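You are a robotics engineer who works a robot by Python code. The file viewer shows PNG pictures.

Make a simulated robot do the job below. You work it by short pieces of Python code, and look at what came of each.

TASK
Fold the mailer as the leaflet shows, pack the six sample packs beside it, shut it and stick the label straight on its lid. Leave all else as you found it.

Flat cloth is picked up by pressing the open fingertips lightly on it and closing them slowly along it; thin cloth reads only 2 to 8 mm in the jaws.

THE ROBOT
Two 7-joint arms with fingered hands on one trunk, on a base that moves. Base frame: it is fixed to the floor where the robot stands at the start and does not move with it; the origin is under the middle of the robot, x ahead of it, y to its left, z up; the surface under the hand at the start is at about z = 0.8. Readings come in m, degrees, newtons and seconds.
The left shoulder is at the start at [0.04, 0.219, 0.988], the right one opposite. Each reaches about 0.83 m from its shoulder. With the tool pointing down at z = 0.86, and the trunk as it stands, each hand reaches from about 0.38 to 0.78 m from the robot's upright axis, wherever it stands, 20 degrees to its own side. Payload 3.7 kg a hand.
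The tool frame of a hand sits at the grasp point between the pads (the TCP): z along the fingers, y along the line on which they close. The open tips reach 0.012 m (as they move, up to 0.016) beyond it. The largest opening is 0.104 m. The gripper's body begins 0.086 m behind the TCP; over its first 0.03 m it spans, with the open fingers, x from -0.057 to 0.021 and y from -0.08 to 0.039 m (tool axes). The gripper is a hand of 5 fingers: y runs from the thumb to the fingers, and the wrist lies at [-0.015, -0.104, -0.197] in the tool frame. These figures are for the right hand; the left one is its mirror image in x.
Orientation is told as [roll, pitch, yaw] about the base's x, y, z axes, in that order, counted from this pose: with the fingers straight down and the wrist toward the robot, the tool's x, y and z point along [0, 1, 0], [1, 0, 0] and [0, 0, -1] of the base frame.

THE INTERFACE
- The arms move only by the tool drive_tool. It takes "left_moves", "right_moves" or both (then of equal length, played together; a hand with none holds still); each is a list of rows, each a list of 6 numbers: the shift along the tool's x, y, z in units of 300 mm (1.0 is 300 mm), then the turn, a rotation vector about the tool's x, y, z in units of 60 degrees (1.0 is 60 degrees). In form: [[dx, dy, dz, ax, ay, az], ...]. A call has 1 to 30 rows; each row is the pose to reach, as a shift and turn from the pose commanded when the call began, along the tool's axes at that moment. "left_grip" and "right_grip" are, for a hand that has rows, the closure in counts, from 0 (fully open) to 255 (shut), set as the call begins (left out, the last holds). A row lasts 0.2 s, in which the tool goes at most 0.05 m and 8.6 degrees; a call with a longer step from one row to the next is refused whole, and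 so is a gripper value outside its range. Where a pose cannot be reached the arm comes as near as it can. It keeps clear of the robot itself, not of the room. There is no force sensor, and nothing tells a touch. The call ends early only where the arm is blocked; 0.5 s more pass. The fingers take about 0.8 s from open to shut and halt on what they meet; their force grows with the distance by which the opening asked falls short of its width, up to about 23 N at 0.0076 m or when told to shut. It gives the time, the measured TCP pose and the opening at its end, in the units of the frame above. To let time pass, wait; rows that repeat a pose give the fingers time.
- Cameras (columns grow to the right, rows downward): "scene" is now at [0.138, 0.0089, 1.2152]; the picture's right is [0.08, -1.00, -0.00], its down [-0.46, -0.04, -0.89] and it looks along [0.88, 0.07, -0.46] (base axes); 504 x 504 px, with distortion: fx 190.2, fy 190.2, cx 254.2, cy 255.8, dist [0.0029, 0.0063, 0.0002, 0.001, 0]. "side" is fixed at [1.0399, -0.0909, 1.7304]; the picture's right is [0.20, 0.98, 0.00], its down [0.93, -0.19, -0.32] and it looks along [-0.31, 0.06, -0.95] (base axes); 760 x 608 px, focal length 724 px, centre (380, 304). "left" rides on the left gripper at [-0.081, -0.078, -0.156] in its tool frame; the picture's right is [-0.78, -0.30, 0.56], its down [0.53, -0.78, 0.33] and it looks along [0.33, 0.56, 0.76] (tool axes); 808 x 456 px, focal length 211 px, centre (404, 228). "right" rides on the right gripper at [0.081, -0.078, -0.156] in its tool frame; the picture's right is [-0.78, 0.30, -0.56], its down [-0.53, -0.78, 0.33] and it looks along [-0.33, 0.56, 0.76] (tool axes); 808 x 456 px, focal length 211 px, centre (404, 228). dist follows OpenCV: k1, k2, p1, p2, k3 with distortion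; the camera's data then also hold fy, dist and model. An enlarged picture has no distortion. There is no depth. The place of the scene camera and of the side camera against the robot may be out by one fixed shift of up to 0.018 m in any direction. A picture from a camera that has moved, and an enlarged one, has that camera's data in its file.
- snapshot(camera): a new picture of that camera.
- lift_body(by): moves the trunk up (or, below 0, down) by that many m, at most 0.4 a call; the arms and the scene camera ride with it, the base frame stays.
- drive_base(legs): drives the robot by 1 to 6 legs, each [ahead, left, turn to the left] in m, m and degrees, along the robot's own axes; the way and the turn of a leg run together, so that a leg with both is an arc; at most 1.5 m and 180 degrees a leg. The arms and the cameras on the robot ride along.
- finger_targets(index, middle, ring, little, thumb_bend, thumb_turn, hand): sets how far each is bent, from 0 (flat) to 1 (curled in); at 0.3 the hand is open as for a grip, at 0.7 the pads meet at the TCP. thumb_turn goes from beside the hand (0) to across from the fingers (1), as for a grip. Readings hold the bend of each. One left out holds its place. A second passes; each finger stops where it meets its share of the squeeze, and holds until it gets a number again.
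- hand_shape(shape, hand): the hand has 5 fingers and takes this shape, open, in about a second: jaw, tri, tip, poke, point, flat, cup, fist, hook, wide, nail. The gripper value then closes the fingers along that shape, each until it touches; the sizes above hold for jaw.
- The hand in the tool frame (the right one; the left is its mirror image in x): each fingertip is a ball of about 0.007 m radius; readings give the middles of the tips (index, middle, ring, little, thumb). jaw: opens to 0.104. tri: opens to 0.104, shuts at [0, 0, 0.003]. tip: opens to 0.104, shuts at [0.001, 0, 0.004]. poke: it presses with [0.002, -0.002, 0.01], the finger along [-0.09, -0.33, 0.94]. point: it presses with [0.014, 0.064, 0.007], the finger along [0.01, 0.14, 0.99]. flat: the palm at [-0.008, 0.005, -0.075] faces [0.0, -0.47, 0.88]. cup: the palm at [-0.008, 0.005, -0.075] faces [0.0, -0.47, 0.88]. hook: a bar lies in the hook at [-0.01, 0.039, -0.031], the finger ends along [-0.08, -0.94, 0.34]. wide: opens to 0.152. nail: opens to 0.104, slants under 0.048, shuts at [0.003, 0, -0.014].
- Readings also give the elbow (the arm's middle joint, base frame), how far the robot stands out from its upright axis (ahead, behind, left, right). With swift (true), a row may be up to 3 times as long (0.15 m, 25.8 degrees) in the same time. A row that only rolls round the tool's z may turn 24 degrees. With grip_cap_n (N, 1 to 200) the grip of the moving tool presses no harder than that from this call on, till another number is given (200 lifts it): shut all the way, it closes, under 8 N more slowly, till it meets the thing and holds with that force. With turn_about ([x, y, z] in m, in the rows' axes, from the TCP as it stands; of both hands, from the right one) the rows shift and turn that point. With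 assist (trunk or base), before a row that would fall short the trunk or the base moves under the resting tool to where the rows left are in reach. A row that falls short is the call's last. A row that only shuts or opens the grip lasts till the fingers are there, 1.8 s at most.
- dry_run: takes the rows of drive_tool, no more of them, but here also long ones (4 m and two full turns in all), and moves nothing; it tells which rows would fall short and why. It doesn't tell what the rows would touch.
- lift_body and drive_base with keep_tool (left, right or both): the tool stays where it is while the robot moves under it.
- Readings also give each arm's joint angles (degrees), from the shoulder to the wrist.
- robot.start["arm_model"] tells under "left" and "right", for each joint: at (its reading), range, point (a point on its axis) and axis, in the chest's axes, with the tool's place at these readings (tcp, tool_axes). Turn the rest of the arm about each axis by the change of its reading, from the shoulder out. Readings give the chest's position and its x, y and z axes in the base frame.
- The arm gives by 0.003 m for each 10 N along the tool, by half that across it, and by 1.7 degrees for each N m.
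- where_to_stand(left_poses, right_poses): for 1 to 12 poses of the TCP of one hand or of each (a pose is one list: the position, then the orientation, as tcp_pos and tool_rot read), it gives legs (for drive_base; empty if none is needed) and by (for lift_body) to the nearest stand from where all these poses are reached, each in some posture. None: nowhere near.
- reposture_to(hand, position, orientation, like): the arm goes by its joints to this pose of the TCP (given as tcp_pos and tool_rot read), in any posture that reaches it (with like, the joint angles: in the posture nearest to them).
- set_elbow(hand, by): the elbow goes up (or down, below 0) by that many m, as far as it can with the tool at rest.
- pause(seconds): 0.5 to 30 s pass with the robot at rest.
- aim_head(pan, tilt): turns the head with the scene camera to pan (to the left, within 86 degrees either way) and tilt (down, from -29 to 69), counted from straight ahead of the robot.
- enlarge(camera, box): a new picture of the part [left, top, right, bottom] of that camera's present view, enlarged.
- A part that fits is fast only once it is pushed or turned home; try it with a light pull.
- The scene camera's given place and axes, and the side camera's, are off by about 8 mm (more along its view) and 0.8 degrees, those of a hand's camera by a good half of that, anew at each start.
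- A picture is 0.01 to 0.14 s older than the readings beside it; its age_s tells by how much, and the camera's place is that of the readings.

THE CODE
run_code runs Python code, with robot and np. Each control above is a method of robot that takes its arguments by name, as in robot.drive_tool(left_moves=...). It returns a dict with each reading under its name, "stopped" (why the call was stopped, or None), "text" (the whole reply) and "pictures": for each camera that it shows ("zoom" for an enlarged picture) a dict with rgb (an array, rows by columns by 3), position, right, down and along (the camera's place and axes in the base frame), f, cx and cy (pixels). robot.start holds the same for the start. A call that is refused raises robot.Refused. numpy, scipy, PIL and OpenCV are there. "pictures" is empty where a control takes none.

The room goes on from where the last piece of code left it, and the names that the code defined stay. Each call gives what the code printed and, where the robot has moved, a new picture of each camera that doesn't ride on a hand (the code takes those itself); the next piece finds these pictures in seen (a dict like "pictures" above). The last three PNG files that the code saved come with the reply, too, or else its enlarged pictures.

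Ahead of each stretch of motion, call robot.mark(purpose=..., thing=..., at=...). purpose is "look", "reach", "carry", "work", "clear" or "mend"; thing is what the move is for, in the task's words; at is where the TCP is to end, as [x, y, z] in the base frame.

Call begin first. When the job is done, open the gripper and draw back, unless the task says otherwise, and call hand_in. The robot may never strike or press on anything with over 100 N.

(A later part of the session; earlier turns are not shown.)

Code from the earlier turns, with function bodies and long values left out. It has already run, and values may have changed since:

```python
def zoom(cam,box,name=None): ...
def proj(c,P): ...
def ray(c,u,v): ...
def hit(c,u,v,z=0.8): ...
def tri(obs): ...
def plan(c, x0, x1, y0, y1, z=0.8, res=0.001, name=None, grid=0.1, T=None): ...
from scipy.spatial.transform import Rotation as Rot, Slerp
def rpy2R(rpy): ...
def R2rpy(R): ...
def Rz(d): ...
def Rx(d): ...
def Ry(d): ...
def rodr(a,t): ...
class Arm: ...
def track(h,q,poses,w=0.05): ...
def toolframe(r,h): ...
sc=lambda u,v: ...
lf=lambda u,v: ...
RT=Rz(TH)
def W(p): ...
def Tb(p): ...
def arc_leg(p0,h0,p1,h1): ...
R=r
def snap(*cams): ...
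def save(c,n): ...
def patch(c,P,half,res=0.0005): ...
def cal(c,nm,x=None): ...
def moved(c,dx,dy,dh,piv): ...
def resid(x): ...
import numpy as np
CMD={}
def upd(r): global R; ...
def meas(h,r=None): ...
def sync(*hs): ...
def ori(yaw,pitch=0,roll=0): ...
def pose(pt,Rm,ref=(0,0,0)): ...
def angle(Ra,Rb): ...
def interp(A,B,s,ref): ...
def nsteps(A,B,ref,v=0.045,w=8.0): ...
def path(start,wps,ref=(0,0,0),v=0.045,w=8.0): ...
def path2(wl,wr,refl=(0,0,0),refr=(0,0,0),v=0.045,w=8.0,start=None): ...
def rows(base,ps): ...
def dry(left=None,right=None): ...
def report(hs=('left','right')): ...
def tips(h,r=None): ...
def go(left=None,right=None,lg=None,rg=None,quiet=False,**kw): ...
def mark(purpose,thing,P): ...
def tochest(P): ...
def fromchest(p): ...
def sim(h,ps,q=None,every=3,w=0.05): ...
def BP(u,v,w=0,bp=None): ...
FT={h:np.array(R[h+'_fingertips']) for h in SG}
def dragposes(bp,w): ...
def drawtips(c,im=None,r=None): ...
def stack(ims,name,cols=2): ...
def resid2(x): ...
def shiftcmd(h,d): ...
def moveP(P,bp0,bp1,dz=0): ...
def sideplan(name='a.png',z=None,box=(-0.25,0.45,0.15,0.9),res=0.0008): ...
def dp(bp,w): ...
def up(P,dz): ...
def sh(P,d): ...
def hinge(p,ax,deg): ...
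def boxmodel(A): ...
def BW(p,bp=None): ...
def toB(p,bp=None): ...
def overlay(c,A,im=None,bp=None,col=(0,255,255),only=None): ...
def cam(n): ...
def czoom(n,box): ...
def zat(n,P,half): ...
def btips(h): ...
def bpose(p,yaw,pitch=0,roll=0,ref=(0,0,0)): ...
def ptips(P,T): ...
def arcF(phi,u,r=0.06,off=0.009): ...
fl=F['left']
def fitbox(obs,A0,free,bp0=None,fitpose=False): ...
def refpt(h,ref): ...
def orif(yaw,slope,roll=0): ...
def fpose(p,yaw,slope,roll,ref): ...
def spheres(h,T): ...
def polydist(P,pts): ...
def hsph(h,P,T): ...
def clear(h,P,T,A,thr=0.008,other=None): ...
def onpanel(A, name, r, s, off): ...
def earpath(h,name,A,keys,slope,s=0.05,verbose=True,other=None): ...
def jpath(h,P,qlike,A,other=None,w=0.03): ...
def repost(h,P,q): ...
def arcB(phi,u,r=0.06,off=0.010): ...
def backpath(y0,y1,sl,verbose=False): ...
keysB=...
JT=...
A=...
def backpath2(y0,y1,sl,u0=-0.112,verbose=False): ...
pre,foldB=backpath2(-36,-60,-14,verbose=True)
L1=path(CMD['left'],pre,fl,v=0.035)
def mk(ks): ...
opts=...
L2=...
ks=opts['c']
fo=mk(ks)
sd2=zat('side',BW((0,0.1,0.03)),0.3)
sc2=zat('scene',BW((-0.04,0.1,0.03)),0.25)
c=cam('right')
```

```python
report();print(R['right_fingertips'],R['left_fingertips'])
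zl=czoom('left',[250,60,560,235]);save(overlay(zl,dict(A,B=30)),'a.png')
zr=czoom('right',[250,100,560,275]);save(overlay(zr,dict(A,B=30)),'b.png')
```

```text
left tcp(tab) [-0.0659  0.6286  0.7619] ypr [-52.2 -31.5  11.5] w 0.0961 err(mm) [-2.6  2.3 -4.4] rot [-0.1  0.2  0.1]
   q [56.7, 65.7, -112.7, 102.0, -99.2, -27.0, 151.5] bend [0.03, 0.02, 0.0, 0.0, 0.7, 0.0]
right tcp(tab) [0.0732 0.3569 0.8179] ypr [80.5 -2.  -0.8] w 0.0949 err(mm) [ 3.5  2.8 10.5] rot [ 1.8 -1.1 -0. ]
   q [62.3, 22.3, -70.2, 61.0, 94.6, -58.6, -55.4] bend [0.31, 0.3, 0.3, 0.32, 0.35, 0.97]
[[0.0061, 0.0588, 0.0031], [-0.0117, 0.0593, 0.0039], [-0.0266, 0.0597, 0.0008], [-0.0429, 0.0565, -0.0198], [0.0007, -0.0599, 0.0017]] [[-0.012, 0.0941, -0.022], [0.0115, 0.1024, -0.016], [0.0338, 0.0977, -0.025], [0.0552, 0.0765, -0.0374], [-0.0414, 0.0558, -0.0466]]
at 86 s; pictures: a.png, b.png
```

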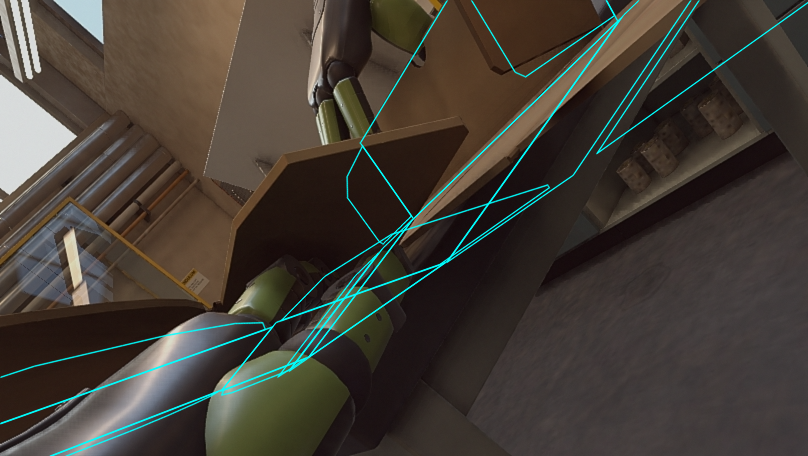

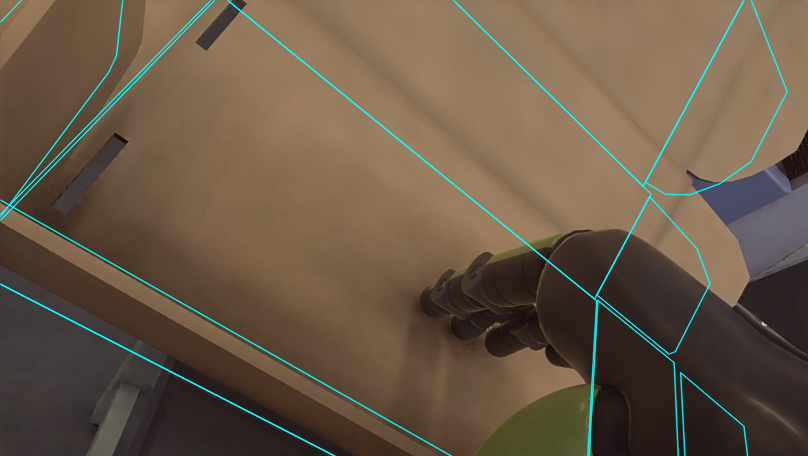

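```python
ks2=[(60,-.085,.068,-41,4,11),(76,-.073,.066,-42,13,12),(95,-.06,.064,-44,24,10)]
fo=mk(ks2);L=path(CMD['left'],fo,fl,v=0.013)
mark('work','back wall of the mailer',fo[-1]);go(L,[up(CMD['right'],-0.002)]);print(btips('left'),btips('right'))
sd2=zat('side',BW((0,0.06,0.03)),0.3);save(overlay(sd2,dict(A,B=95)),'b.png')
sc2=zat('scene',BW((-0.04,0.06,0.08)),0.25);save(overlay(sc2,dict(A,B=95)),'c.png')
c=cam('right');save(overlay(c,dict(A,B=95)),'r.png')
```

```text
left tcp(tab) [-0.0448  0.5986  0.8366] ypr [-55.1  -3.8   9. ] w 0.0000 err(mm) [ 0.9 -0.5 -3.4] rot [-0.2  0.   0.5]
   q [109.0, 49.2, -147.7, 115.4, 16.9, -13.6, 65.4] bend [0.0, 0.0, 0.0, 0.0, 0.32, 0.0]
right tcp(tab) [0.0728 0.353  0.8132] ypr [80.6 -1.2 -0.1] w 0.0939 err(mm) [ 3.2 -1.1  7.8] rot [ 1.2 -0.3  0.1]
   q [62.7, 21.9, -70.5, 60.5, 94.4, -59.5, -55.1] bend [0.31, 0.3, 0.3, 0.32, 0.37, 0.98]
[[-0.0797  0.0778  0.0655]
 [-0.0587  0.0861  0.0624]
 [-0.048   0.108   0.0693]
 [-0.0483  0.1375  0.0841]
 [-0.1349  0.0869  0.0772]] [[ 0.0093 -0.0109  0.0083]
 [ 0.0257 -0.0117  0.0066]
 [ 0.042  -0.0115  0.0107]
 [ 0.0581 -0.0158  0.0313]
 [ 0.0095 -0.1297  0.0072]]
at 88 s; pictures: scene, side, b.png, c.png, r.png
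```

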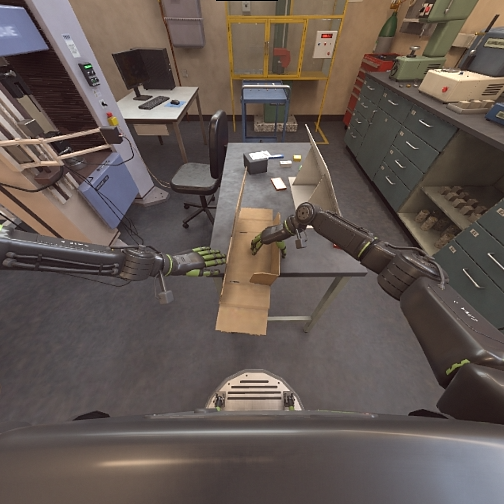

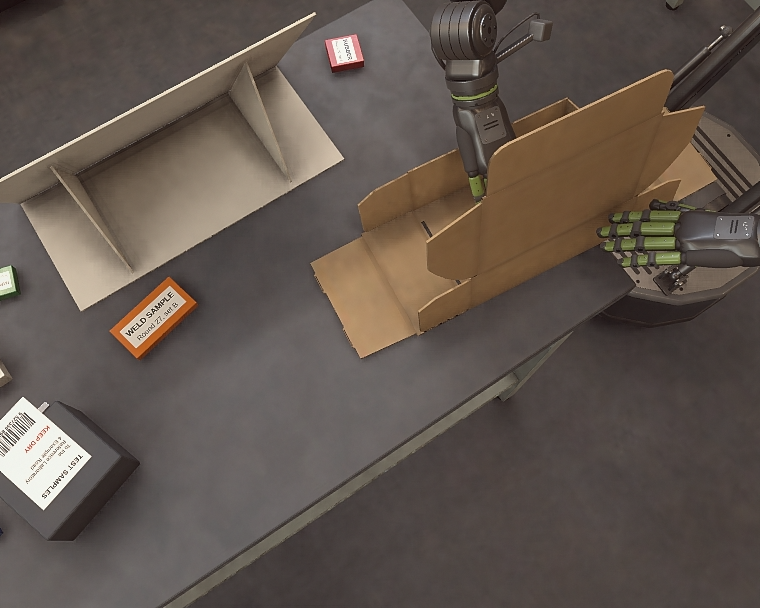

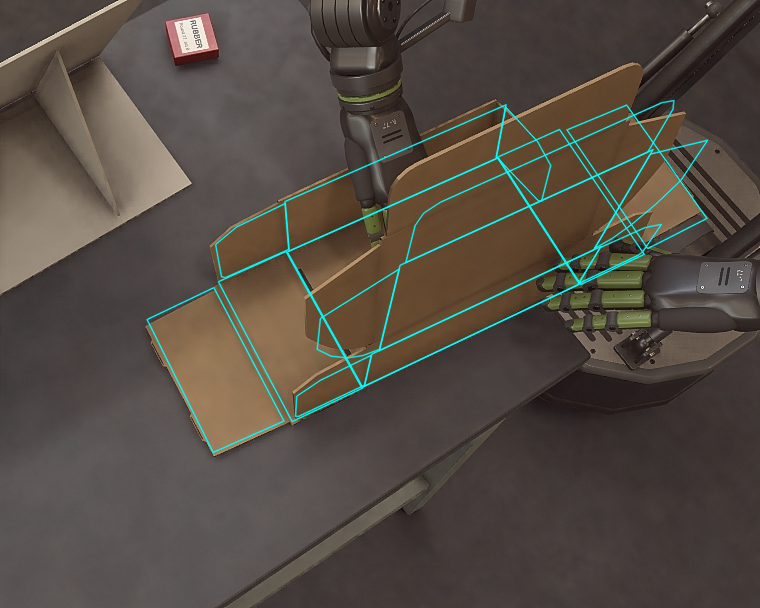

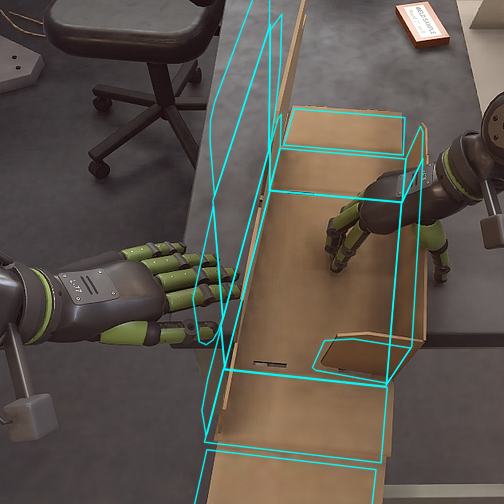

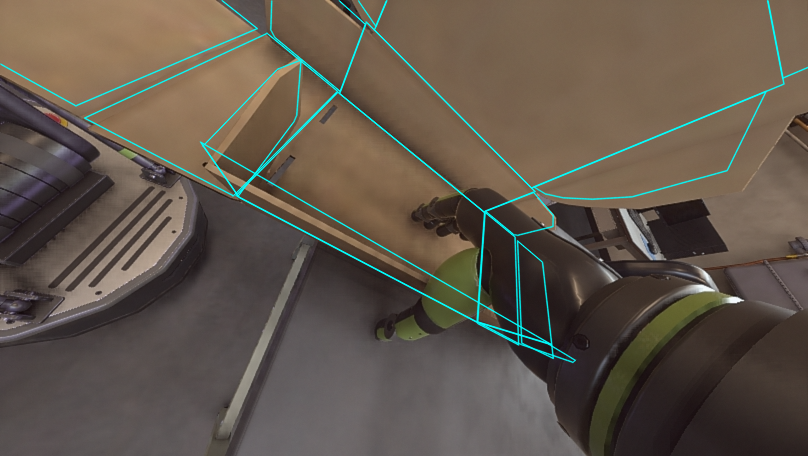

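```python
BOX=[0.069,0.4215,-6.9]
ks3=[(108,-.06,.062,-46,30,7),(122,-.06,.062,-49,35,4),(138,-.06,.063,-52,38,0)]
fo=mk(ks3);L=path(CMD['left'],fo,fl,v=0.011)
bk=[fpose(arcB(115,-0.062,0.062,0.011),-52,38,0,fl),fpose(arcB(92,-0.07,0.062,0.012),-52,38,0,fl),fpose(arcB(66,-0.08,0.062,0.014),-52,38,0,fl)]
Lb=path(L[-1],bk,fl,v=0.022)
mark('work','back wall of the mailer',fo[-1]);go(L);print(btips('left'),btips('right'))
sd1=zat('side',BW((0,0.0,0.08)),0.3);save(overlay(sd1,dict(A,B=136)),'a.png')
mark('clear','back wall of the mailer',bk[-1]);go(Lb)
sd2=zat('side',BW((0,0.06,0.08)),0.3);save(overlay(sd2,dict(A,B=90)),'b.png')
sc2=zat('scene',BW((-0.04,0.06,0.12)),0.25);save(overlay(sc2,dict(A,B=90)),'c.png')
```

```text
left tcp(tab) [-0.0508  0.5578  0.8521] ypr [-58.6   9.3  -0.3] w 0.0959 err(mm) [-0.6  0.7  0.3] rot [-0.8 -0.1  0.4]
   q [111.6, 35.3, -144.0, 108.0, 93.6, -18.8, 5.9] bend [0.0, 0.01, 0.0, 0.0, 0.7, 0.0]
[[-0.0833  0.0325  0.0618]
 [-0.0587  0.0449  0.05  ]
 [-0.0468  0.0632  0.0572]
 [-0.0413  0.0914  0.0734]
 [-0.1267  0.0461  0.0863]] [[ 0.0083 -0.0055  0.0077]
 [ 0.0247 -0.0062  0.006 ]
 [ 0.0411 -0.006   0.01  ]
 [ 0.0572 -0.0102  0.0306]
 [ 0.0097 -0.1193  0.0072]]
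left tcp(tab) [-0.063   0.6375  0.8514] ypr [-58.9   9.7  -0.2] w 0.0959 err(mm) [-2.3  0.4 -1.7] rot [-0.4  0.   0. ]
   q [98.9, 58.4, -123.8, 108.8, 92.7, -36.9, -13.3] bend [0.01, 0.0, 0.0, 0.0, 0.7, 0.0]
at 93 s; pictures: scene, side, a.png, b.png, c.png
```

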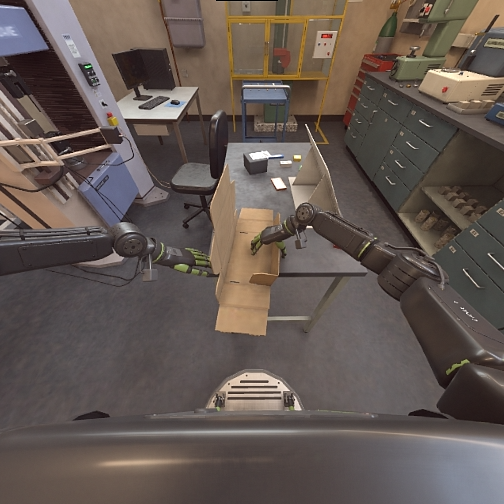

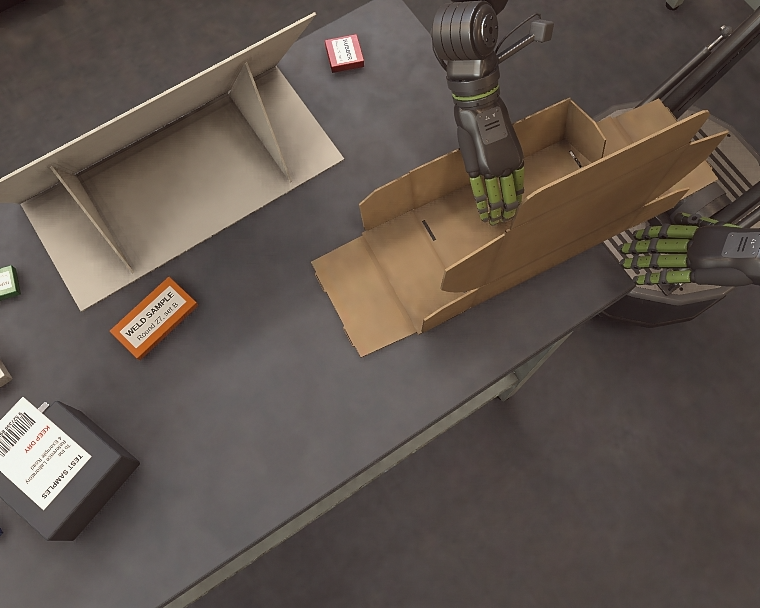

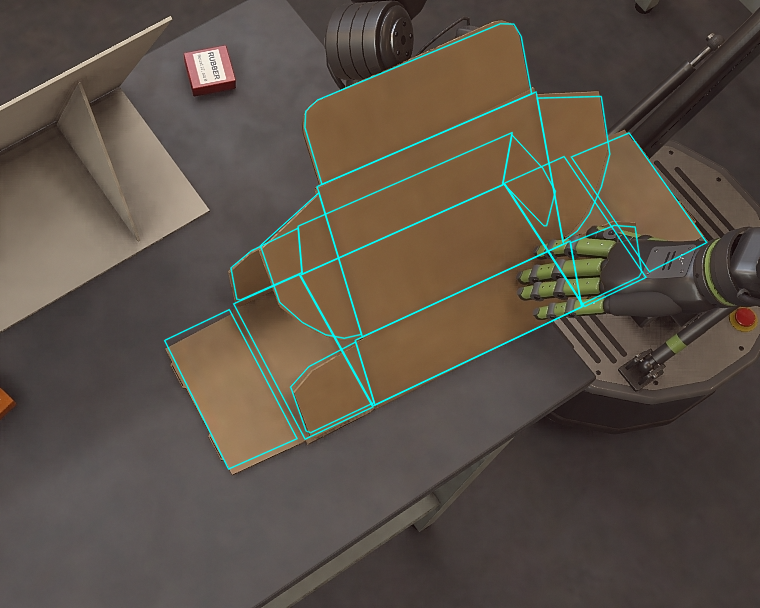

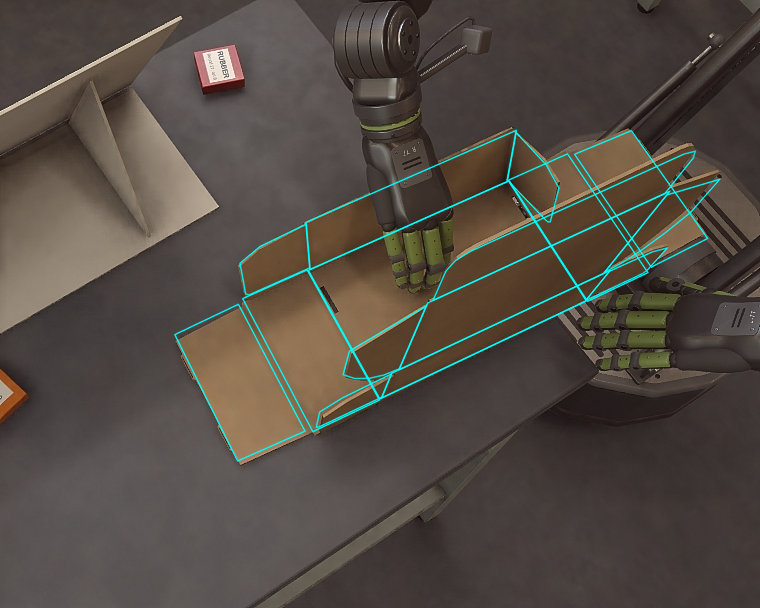

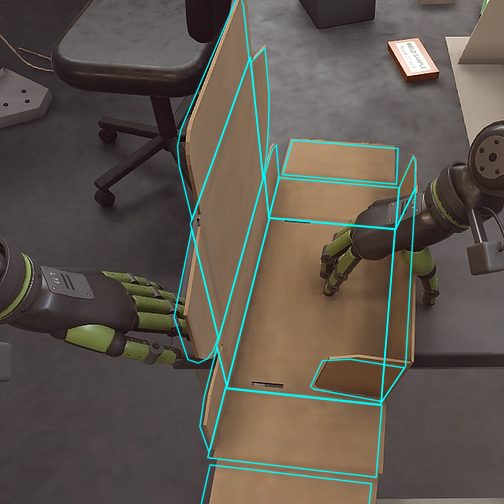

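```python
BOX=[0.069,0.423,-6.9];A=dict(A,B=90,F=75)
keysB=[(-14,-50,0,0.056,0.0135),(0,-48,0,0.056,0.0135),(35,-36,-3,0.056,0.0105),(65,-20,-6,0.058,0.0105),(95,-6,-10,0.06,0.0105),(118,0,-14,0.063,0.013),(138,4,-18,0.066,0.016)]
earB=earpath('left','eBn',A,keysB,42,0.048,other=('right',up(CMD['right'],0.008),JT['right']))
L=path(CMD['left'],earB[:1],fl,v=0.035)+path(earB[0],earB[1:],fl,v=0.018)
print([clear('left',P,FT['left'],dict(A,eBn=200),0.004) for P in L]);dry(left=L);sim('left',L);
```

```text
-14 [-0.176  0.109  0.051] 
0 [-0.181  0.096  0.051] eBn:idxT 0,midT 5,idx 5
35 [-0.177  0.058  0.051] eBn:midT 2,idxT 6
65 [-0.159  0.034  0.051] eBn:midT 2
95 [-0.13   0.021  0.051] eBn:midT 2,ringT 6
118 [-0.107  0.02   0.051] eBn:ringT 3,midT 4
138 [-0.087  0.026  0.051] eBn:ringT 0,ring 5,litT 6,midT 7
['', '', '', '', '', '', '', '', '', '', '', '', '', '', '', '', '']
DRY: every row is in reach
left fingertips at the last pose, as now bent (base frame): [[0.644, 0.289, 0.865], [0.666, 0.293, 0.851], [0.682, 0.31, 0.853], [0.695, 0.339, 0.866], [0.611, 0.306, 0.902]]
0 [  98.   62. -122.  116.   85.  -41.   -6.] elbow [-0.29  0.9   1.19] wrist [-0.11  0.7   1.07] 
3 [  91.   69. -114.  132.   68.  -50.   14.] elbow [-0.32  0.92  1.17] wrist [-0.19  0.67  1.08] 
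6 [  81.   60. -106.  138.   54.  -60.   46.] elbow [-0.28  0.9   1.14] wrist [-0.21  0.62  1.08] 
9 [ 74.  47. -98. 138.  47. -74.  75.] elbow [-0.23  0.85  1.11] wrist [-0.22  0.56  1.08] 
12 [ 70.  36. -94. 132.  45. -83.  93.] elbow [-0.2   0.8   1.09] wrist [-0.21  0.51  1.08] 
15 [ 69.  33. -90. 125.  45. -83. 102.] elbow [-0.19  0.79  1.08] wrist [-0.19  0.49  1.07] 
16 [ 68.  32. -89. 123.  45. -83. 104.] elbow [-0.19  0.78  1.07] wrist [-0.18  0.49  1.07]
at 95 s; pictures: scene, side
```

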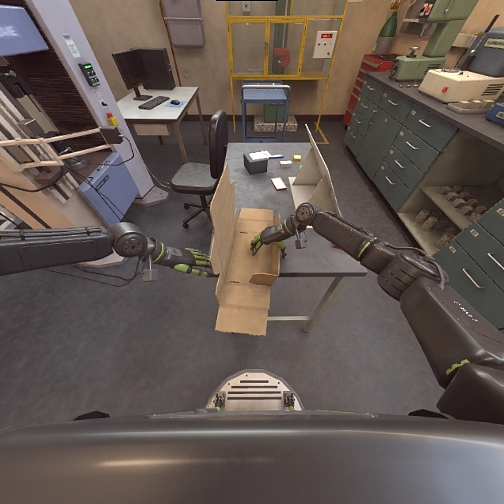

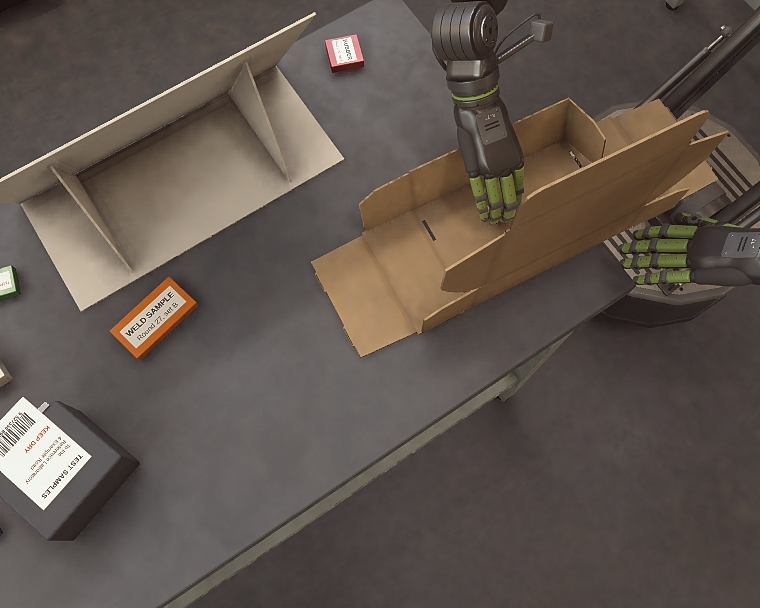

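```python
mark('work','ear of the back wall',earB[-1]);go(left=L);print(btips('left'))
sc1=zat('scene',BW((-0.1,0.0,0.05)),0.15);save(overlay(sc1,dict(A,eBn=130)),'a.png')
back=earpath('left','eBn',A,[(110,-2,-12,0.063,0.014),(68,-16,-6,0.06,0.02)],42,0.05,verbose=False)
mark('clear','ear of the back wall',back[-1]);go(left=path(CMD['left'],back,fl,v=0.03))
A['eBn']=88
cl=cam('left');save(overlay(cl,A),'b.png')
cr=cam('right');save(overlay(cr,A),'c.png')
sd2=zat('side',BW((0,0.03,0.08)),0.25);sc2=zat('scene',BW((-0.1,0.0,0.08)),0.2)
```

```text
left tcp(tab) [-0.1208  0.4336  0.865 ] ypr [  5.7  15.1 -14.2] w 0.0000 err(mm) [-2.3 -0.2 -0.6] rot [-0.4  0.   0.1]
   q [77.2, 31.9, -99.3, 124.1, 47.1, -76.4, 110.7] bend [0.0, 0.0, 0.0, 0.0, 0.7, 0.0]
[[-0.0909  0.0044  0.0622]
 [-0.0883  0.0262  0.0495]
 [-0.1032  0.0453  0.0502]
 [-0.1255  0.0663  0.064 ]
 [-0.1158 -0.0236  0.1004]]
left tcp(tab) [-0.1974  0.5016  0.8629] ypr [-19.8  13.8  -4.8] w 0.0000 err(mm) [-0.7 -0.4 -0.9] rot [-0.3 -0.2  0.2]
   q [81.6, 43.8, -108.5, 139.9, 43.9, -72.2, 87.3] bend [0.0, 0.0, 0.0, 0.0, 0.7, 0.0]
at 102 s; pictures: scene, side, a.png, b.png, c.png
```

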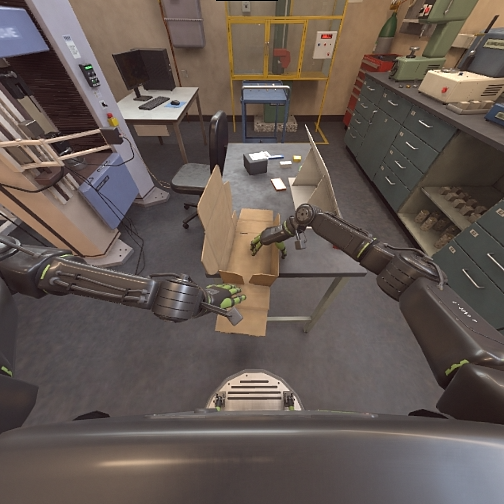

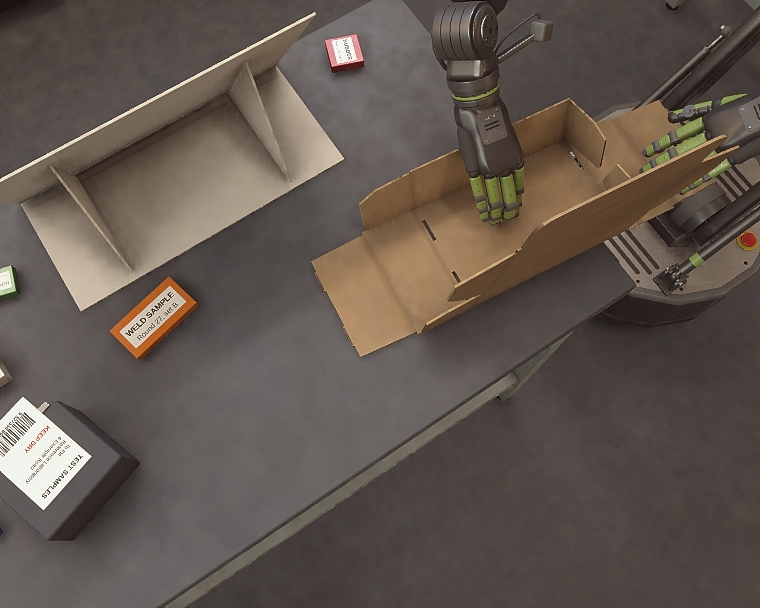

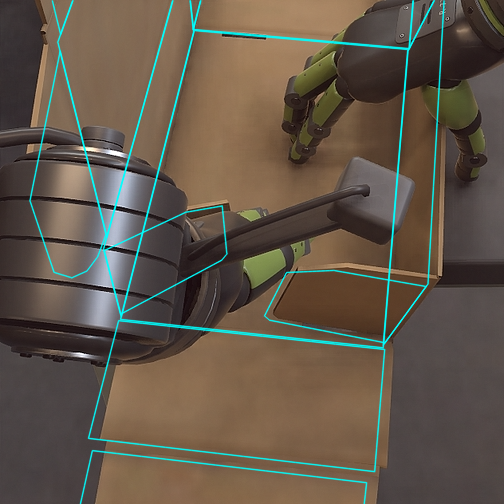

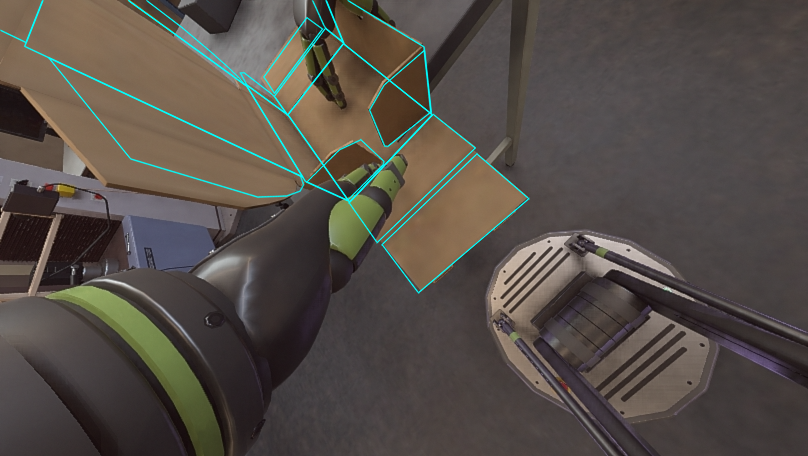

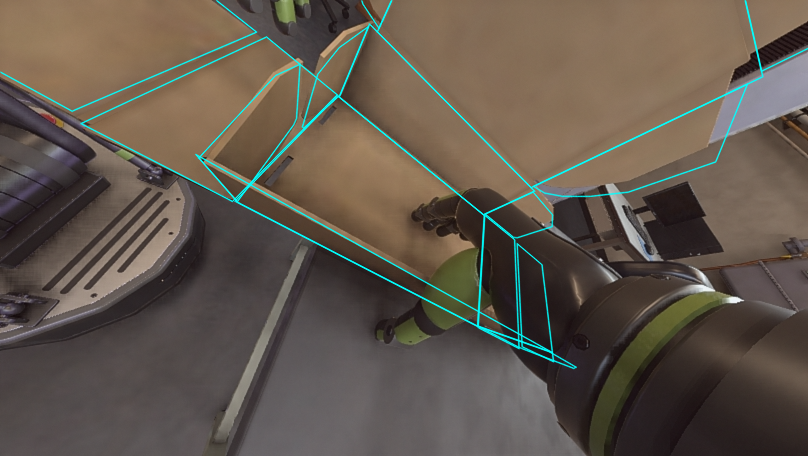

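```python
save(sd2,'a.png');save(sc2,'b.png')
zl=czoom('left',[280,30,560,188]);save(zl,'c.png')
A,_=fitbox([(cl,102,182,'Wn',5),(cl,21,89,'Wn',6),(cr,707,156,'Wp',5),(cr,318,64,'eBn',3),(cr,302,62,'eFn',3),(cr,205,160,'F',3)],A,['B','L','eBn','eFn','F'])
```

```text
{'F': 74.7, 'eFn': 87.5, 'B': 86.9, 'eBn': 85.9, 'L': -1.9} [ 0.069  0.423 -6.9  ] res mm [7.9, 0.3, 8.9, -1.2, -1.3, -3.4, -0.0, 0.0, -0.8, 1.5, -3.6, -1.8]
at 104 s; pictures: a.png, b.png, c.png
```

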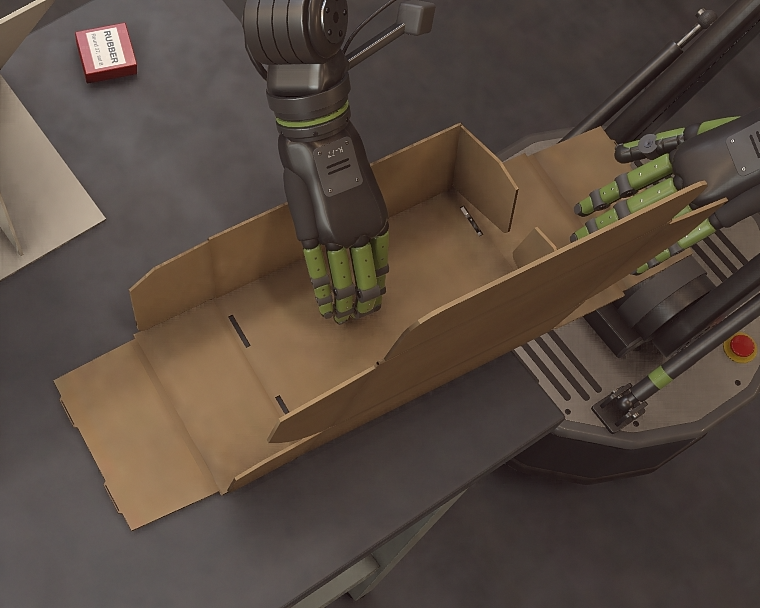

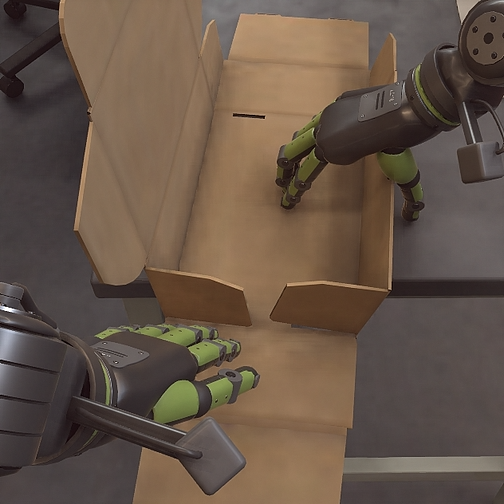

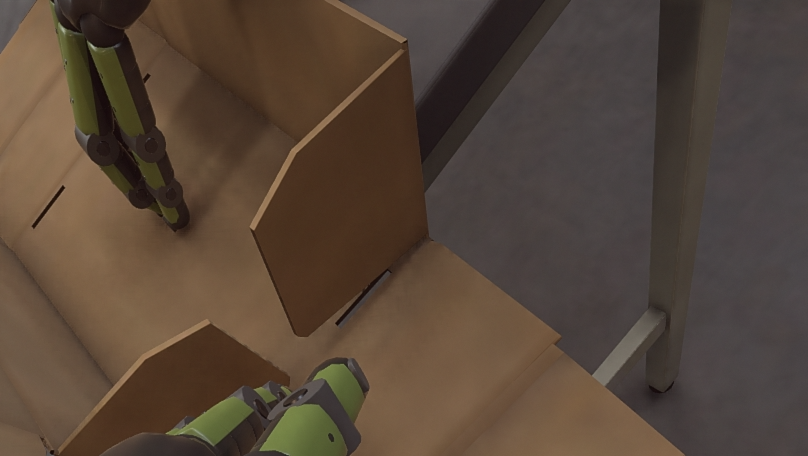

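```python
A=dict(F=75,eFn=87.5,B=86,L=-2,eBn=86)
jr=JT['right'][1]
def rotabout(P,ref,Rw): 
    c=P[0]+P[1]@ref;return c+Rw@(P[0]-c),Rw@P[1]
def baxis(v): return RT@Rz(BOX[2])@np.array(v,float)
for dg in (0,10,15,20):
    P=rotabout(up(CMD['right'],0.008),jr,Rot.from_rotvec(-np.radians(dg)*baxis([1,0,0])).as_matrix())
    print(dg,[(f,clear('right',P,JT['right'],dict(A,F=f),0.0).split('F:')[-1]) for f in (78,82,86,90)])
def arcS(sg,v,r=0.06,off=0.010):
    c,s=np.cos(np.radians(sg)),np.sin(np.radians(sg));return (-0.128-r*c-off*s,v,r*s-off*c)
preS=[fpose((-0.195,0.118,0.035),-50,38,0,fl),fpose((-0.195,0.115,-0.03),-66,35,0,fl),fpose((-0.192,0.058,-0.036),-68,35,0,fl)]
ksS=[(0,0.058,.064,0.028,-68,35),(25,0.056,.064,0.027,-64,34),(48,0.05,.064,0.024,-50,32),(68,0.04,.064,0.013,-34,30),(88,0.028,.064,0.010,-22,30)]
foS=[fpose(arcS(sg,v,r_,off),y,s,0,fl) for sg,v,r_,off,y,s in ksS]
for P in path(CMD['left'],preS,fl): print('pre',ptips(P,FT['left'])[1].round(3),clear('left',P,FT['left'],A))
for k,P in zip(ksS,foS): print(k,clear('left',P,FT['left'],dict(A,Sn=k[0])))
L1=path(CMD['left'],preS,fl,v=0.035);L2=path(preS[-1],foS,fl,v=0.016);sim('left',L1+L2);dry(left=L1+L2);
```

```text
0 [(78, 'base:midT -3,idxT -2'), (82, 'base:midT -3,idxT -2'), (86, 'base:midT -3,idxT -2'), (90, 'base:midT -3,idxT -2')]
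10 [(78, 'thB -6,th -5'), (82, 'thB -0'), (86, 'base:midT -3,idxT -2'), (90, 'base:midT -3,idxT -2')]
15 [(78, 'thB -5,th -4'), (82, 'thB -3,th -2'), (86, 'base:midT -3,idxT -2'), (90, 'base:midT -3,idxT -2')]
20 [(78, 'th -7'), (82, 'th -5'), (86, 'base:midT -3,idxT -2'), (90, 'base:midT -3,idxT -2')]
pre [-0.172  0.051  0.049] 
pre [-0.178  0.068  0.046] 
pre [-0.183  0.084  0.042] 
pre [-0.189  0.101  0.039] 
pre [-0.195  0.118  0.035] 
pre [-0.195  0.117  0.013] 
pre [-0.195  0.116 -0.008] 
pre [-0.195  0.115 -0.03 ] 
pre [-0.194  0.086 -0.033] 
pre [-0.192  0.058 -0.036] Sn:mid 0,midP 0,ring 5,ringP 7 | In:thT -5,idx -0,idxP -0,th 3
(0, 0.058, 0.064, 0.028, -68, 35) Sn:mid -5,midP -5,ring 0,ringP 6 | In:idx -5,thT -3,idxP -2,mid 2
(25, 0.056, 0.064, 0.027, -64, 34) Sn:ring -2,mid 4,midP 4,ringP 5 | In:mid 1,midP 1,idx 6,idxP 6
(48, 0.05, 0.064, 0.024, -50, 32) Sn:ring 2,ringT 3 | In:ring 4,ringP 7
(68, 0.04, 0.064, 0.013, -34, 30) Sn:ringT -3,ring 1,midT 4,litT 6 | In:ring 5
(88, 0.028, 0.064, 0.01, -22, 30) eBn:midT 2,ringT 3 | Sn:ringT -0,midT 1,ring 7
0 [  82.   52. -110.  140.   44.  -65.   73.] elbow [-0.24  0.87  1.14] wrist [-0.23  0.58  1.07] 
3 [  83.   73. -113.  135.   57.  -45.   22.] elbow [-0.34  0.93  1.16] wrist [-0.21  0.68  1.05] 
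6 [  75.   73. -111.  119.   79.  -34.  -23.] elbow [-0.34  0.93  1.14] wrist [-0.18  0.73  1.  ] 
9 [  67.   62. -106.  114.   75.  -34.  -23.] elbow [-0.3   0.9   1.11] wrist [-0.16  0.69  0.97] 
12 [ 65.  67. -99. 123.  70. -39. -14.] elbow [-0.32  0.91  1.12] wrist [-0.18  0.68  1.  ] 
15 [ 57.  67. -91. 135.  43. -47.  27.] elbow [-0.33  0.91  1.1 ] wrist [-0.23  0.65  1.03] 
18 [ 52.  56. -84. 140.  29. -66.  54.] elbow [-0.3   0.88  1.06] wrist [-0.24  0.6   1.05] 
19 [ 51.  50. -83. 139.  26. -75.  61.] elbow [-0.28  0.86  1.05] wrist [-0.24  0.57  1.05] 
DRY: every row is in reach
left fingertips at the last pose, as now bent (base frame): [[0.632, 0.358, 0.87], [0.654, 0.345, 0.865], [0.676, 0.35, 0.869], [0.701, 0.369, 0.883], [0.61, 0.399, 0.894]]
at 106 s; pictures: scene, side
```

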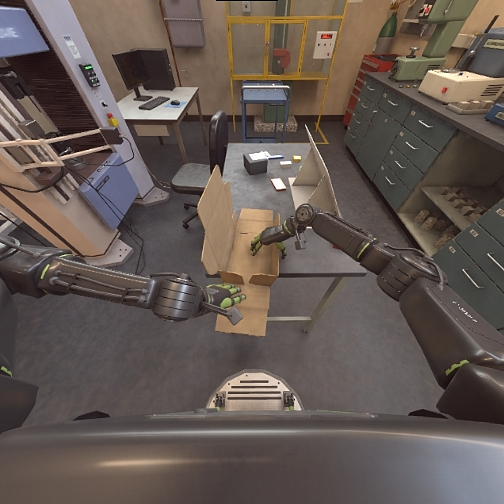

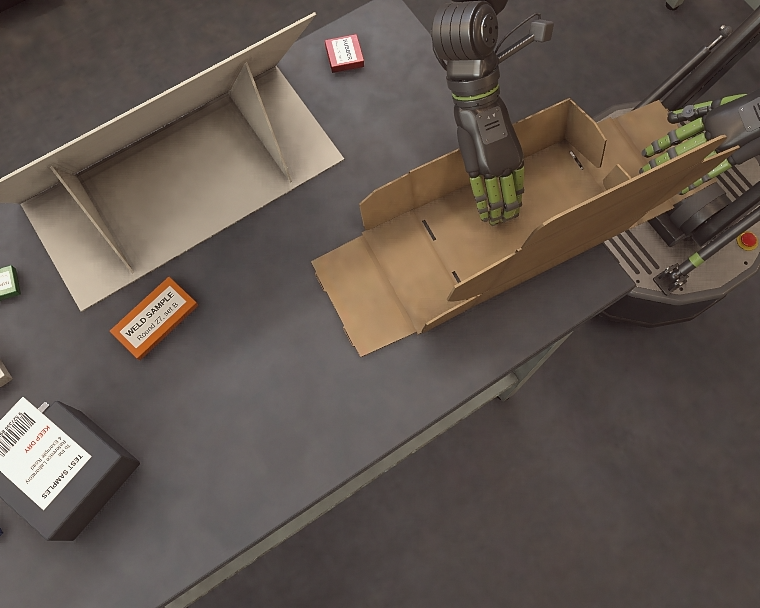

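```python
preS=[fpose((-0.195,0.118,0.035),-50,38,0,fl),fpose((-0.195,0.118,-0.045),-66,33,0,fl),fpose((-0.192,0.058,-0.048),-68,33,0,fl)]
ksS=[(0,0.058,.064,0.030,-68,33),(25,0.056,.064,0.027,-64,33),(48,0.05,.064,0.022,-50,32),(68,0.04,.064,0.016,-34,30),(88,0.028,.064,0.011,-22,30)]
foS=[fpose(arcS(sg,v,r_,off),y,s,0,fl) for sg,v,r_,off,y,s in ksS]
Pr=rotabout(CMD['right'],jr,Rot.from_rotvec(-np.radians(16)*baxis([1,0,0])).as_matrix())
L1=path(CMD['left'],preS,fl,v=0.035);Q=path(CMD['right'],[Pr],jr,w=3)
mark('reach','side of the mailer',preS[-1]);go(L1,Q)
cl=cam('left');save(overlay(cl,A),'b.png')
cr=cam('right');save(overlay(cr,dict(A,F=85)),'c.png')
sd2=zat('side',BW((-0.08,0.0,0.04)),0.17);save(overlay(sd2,dict(A,F=85)),'a.png')
```

```text
left tcp(tab) [-0.1543  0.6037  0.7434] ypr [-74.9   4.7  -0.1] w 0.0000 err(mm) [-1.6 -0.8 -1.4] rot [-0.3  0.   0. ]
   q [75.3, 59.4, -120.5, 112.4, 76.8, -23.4, -22.3] bend [0.0, 0.0, 0.0, 0.0, 0.7, 0.0]
right tcp(tab) [0.073  0.3611 0.83  ] ypr [80.3 14.1 -1.4] w 0.0969 err(mm) [3.  3.6 8.9] rot [ 1.8 -0.9  0.1]
   q [70.3, 15.4, -78.8, 58.4, 85.2, -66.5, -42.6] bend [0.31, 0.31, 0.3, 0.32, 0.33, 0.97]
at 109 s; pictures: scene, side, b.png, c.png, a.png
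```

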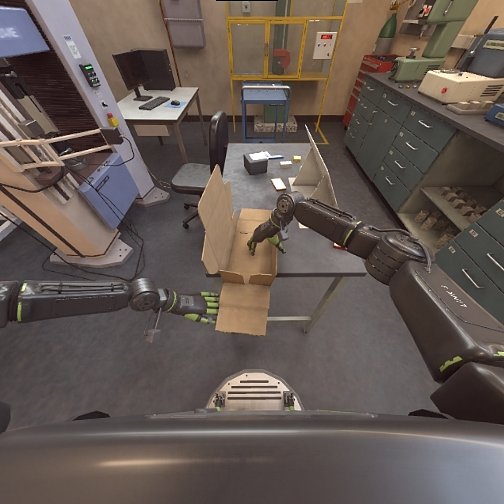

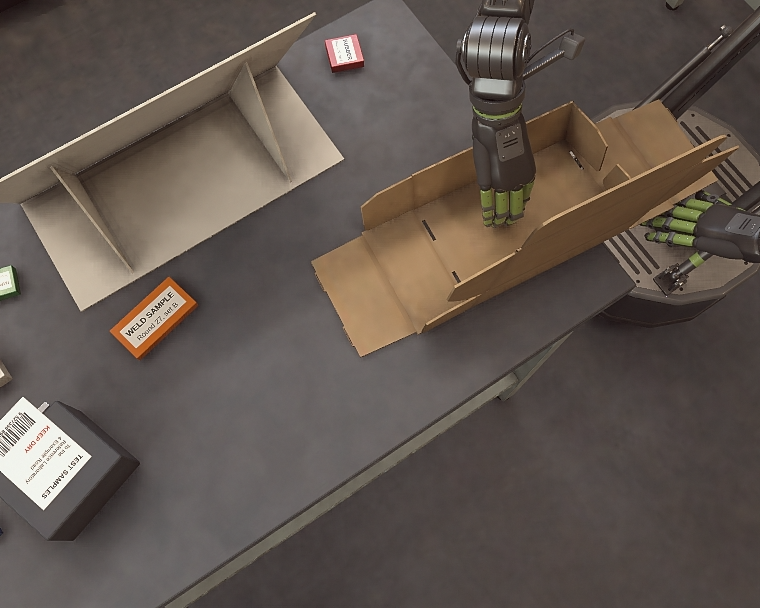

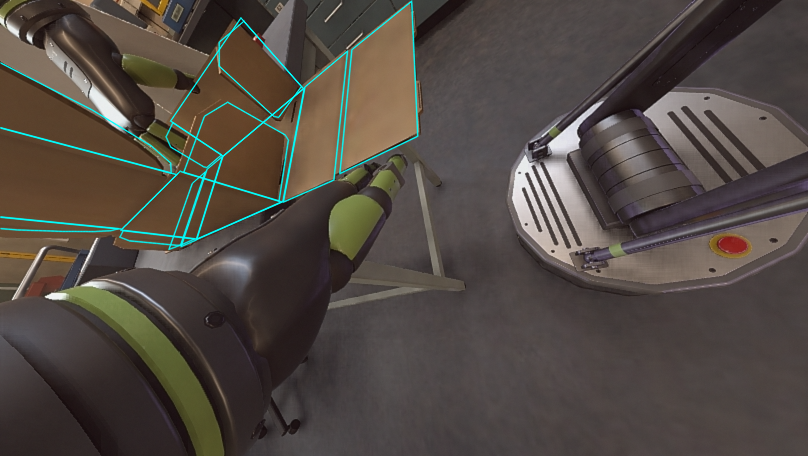

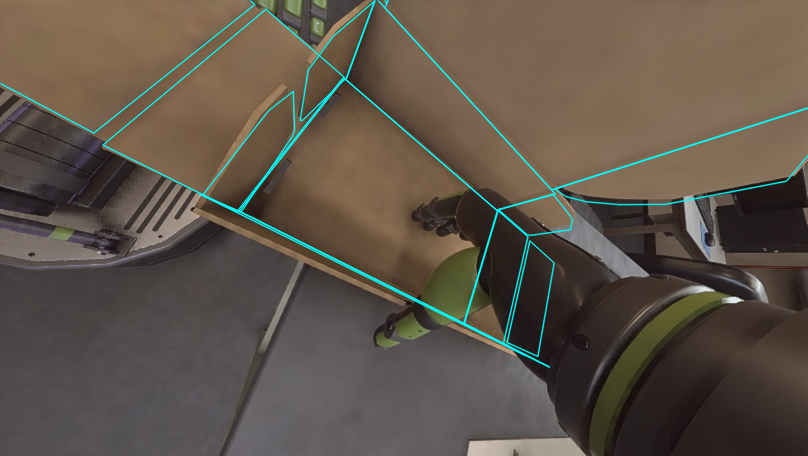

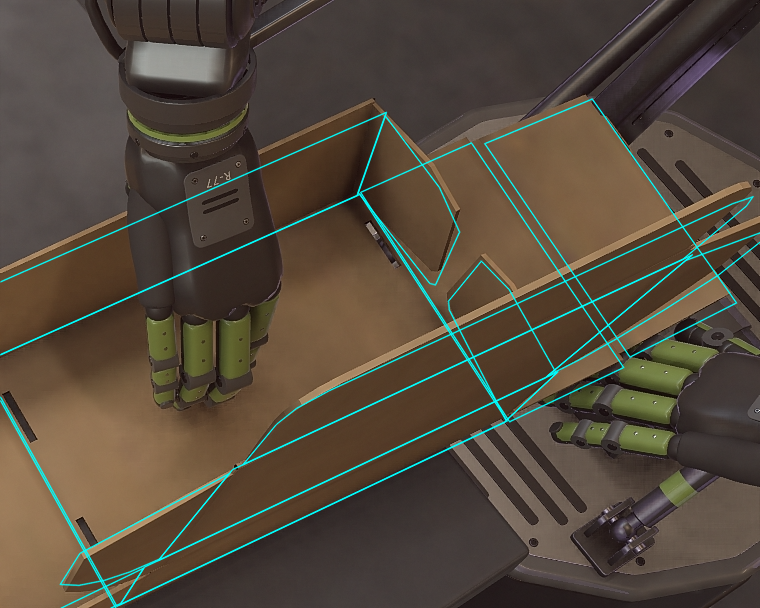

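```python
mark('work','front wall of the mailer',CMD['right'])
upd(robot.finger_targets(thumb_bend=0.49,hand='right'));report(('right',));print(btips('right'))
sd2=zat('side',BW((-0.08,0.0,0.04)),0.17);save(overlay(sd2,dict(A,F=88)),'a.png')
```

```text
right tcp(tab) [0.0734 0.3596 0.8294] ypr [80.4 14.1 -1.3] w 0.0711 err(mm) [3.3 2.1 8.3] rot [ 1.8 -0.8  0.1]
   q [70.3, 15.5, -78.8, 58.2, 85.3, -66.5, -42.9] bend [0.31, 0.3, 0.3, 0.32, 0.53, 0.96]
[[ 0.0086 -0.006   0.0089]
 [ 0.0255 -0.0066  0.0087]
 [ 0.0413 -0.0059  0.0117]
 [ 0.0572 -0.0047  0.0328]
 [ 0.0048 -0.0888  0.031 ]]
at 111 s; pictures: scene, side, a.png
```

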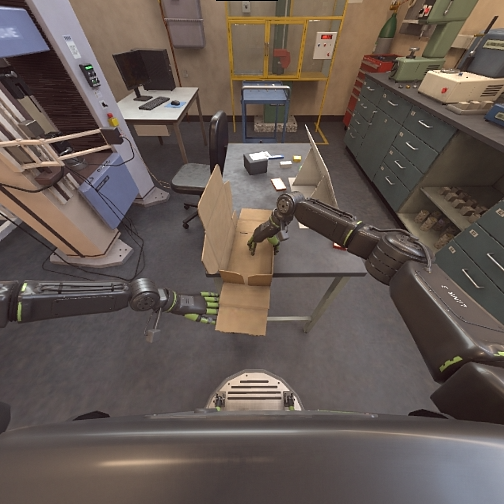

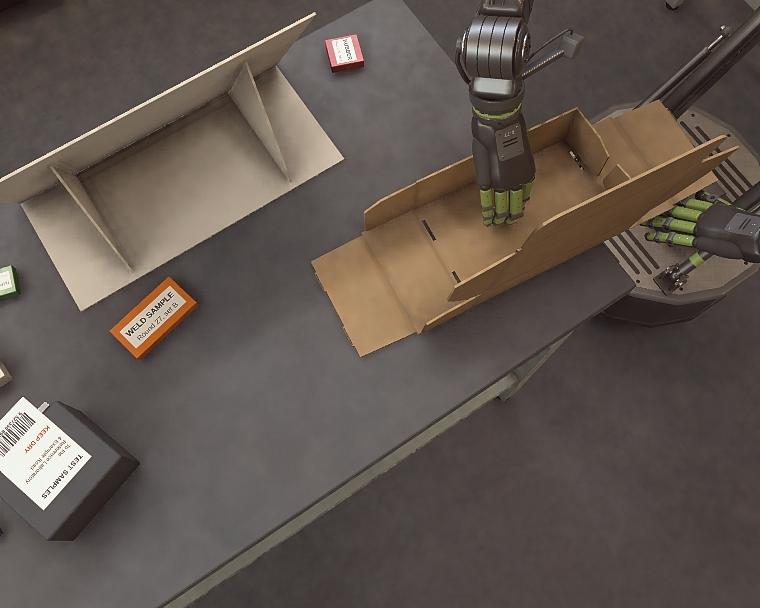

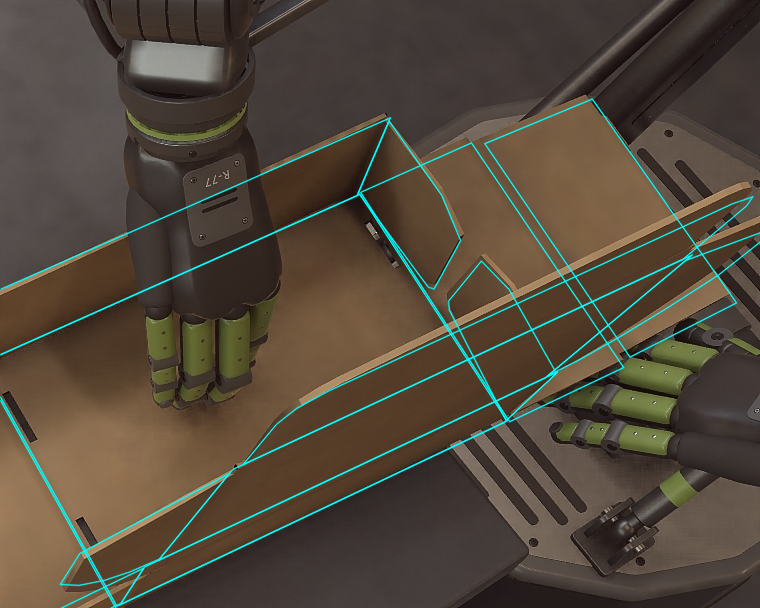

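```python
A['F']=88
mark('work','side of the mailer',foS[2]);go(left=path(CMD['left'],foS[:3],fl,v=0.014));print(btips('left'),btips('right'))
cr=cam('right');save(overlay(cr,dict(A,Sn=48)),'c.png')
sc2=zat('scene',BW((-0.13,0.0,0.05)),0.17);save(overlay(sc2,dict(A,Sn=48)),'a.png')
cl=cam('left');save(overlay(cl,dict(A,Sn=48)),'b.png')
```

```text
left tcp(tab) [-0.1795  0.5788  0.8209] ypr [-56.7   3.7  -0.4] w 0.0000 err(mm) [-1.4 -0.3 -2.9] rot [-0.5  0.2  0.2]
   q [73.3, 67.3, -109.1, 132.5, 47.9, -38.4, 22.8] bend [0.0, 0.0, 0.01, 0.0, 0.7, 0.0]
[[-0.2109  0.0427  0.0359]
 [-0.1872  0.0495  0.0301]
 [-0.1772  0.0708  0.0354]
 [-0.1722  0.1005  0.0499]
 [-0.2568  0.0534  0.0613]] [[ 0.0086 -0.0061  0.0089]
 [ 0.0255 -0.0068  0.0087]
 [ 0.0413 -0.0061  0.0117]
 [ 0.0571 -0.0048  0.0328]
 [ 0.0071 -0.0989  0.0321]]
at 113 s; pictures: scene, side, c.png, a.png, b.png
```

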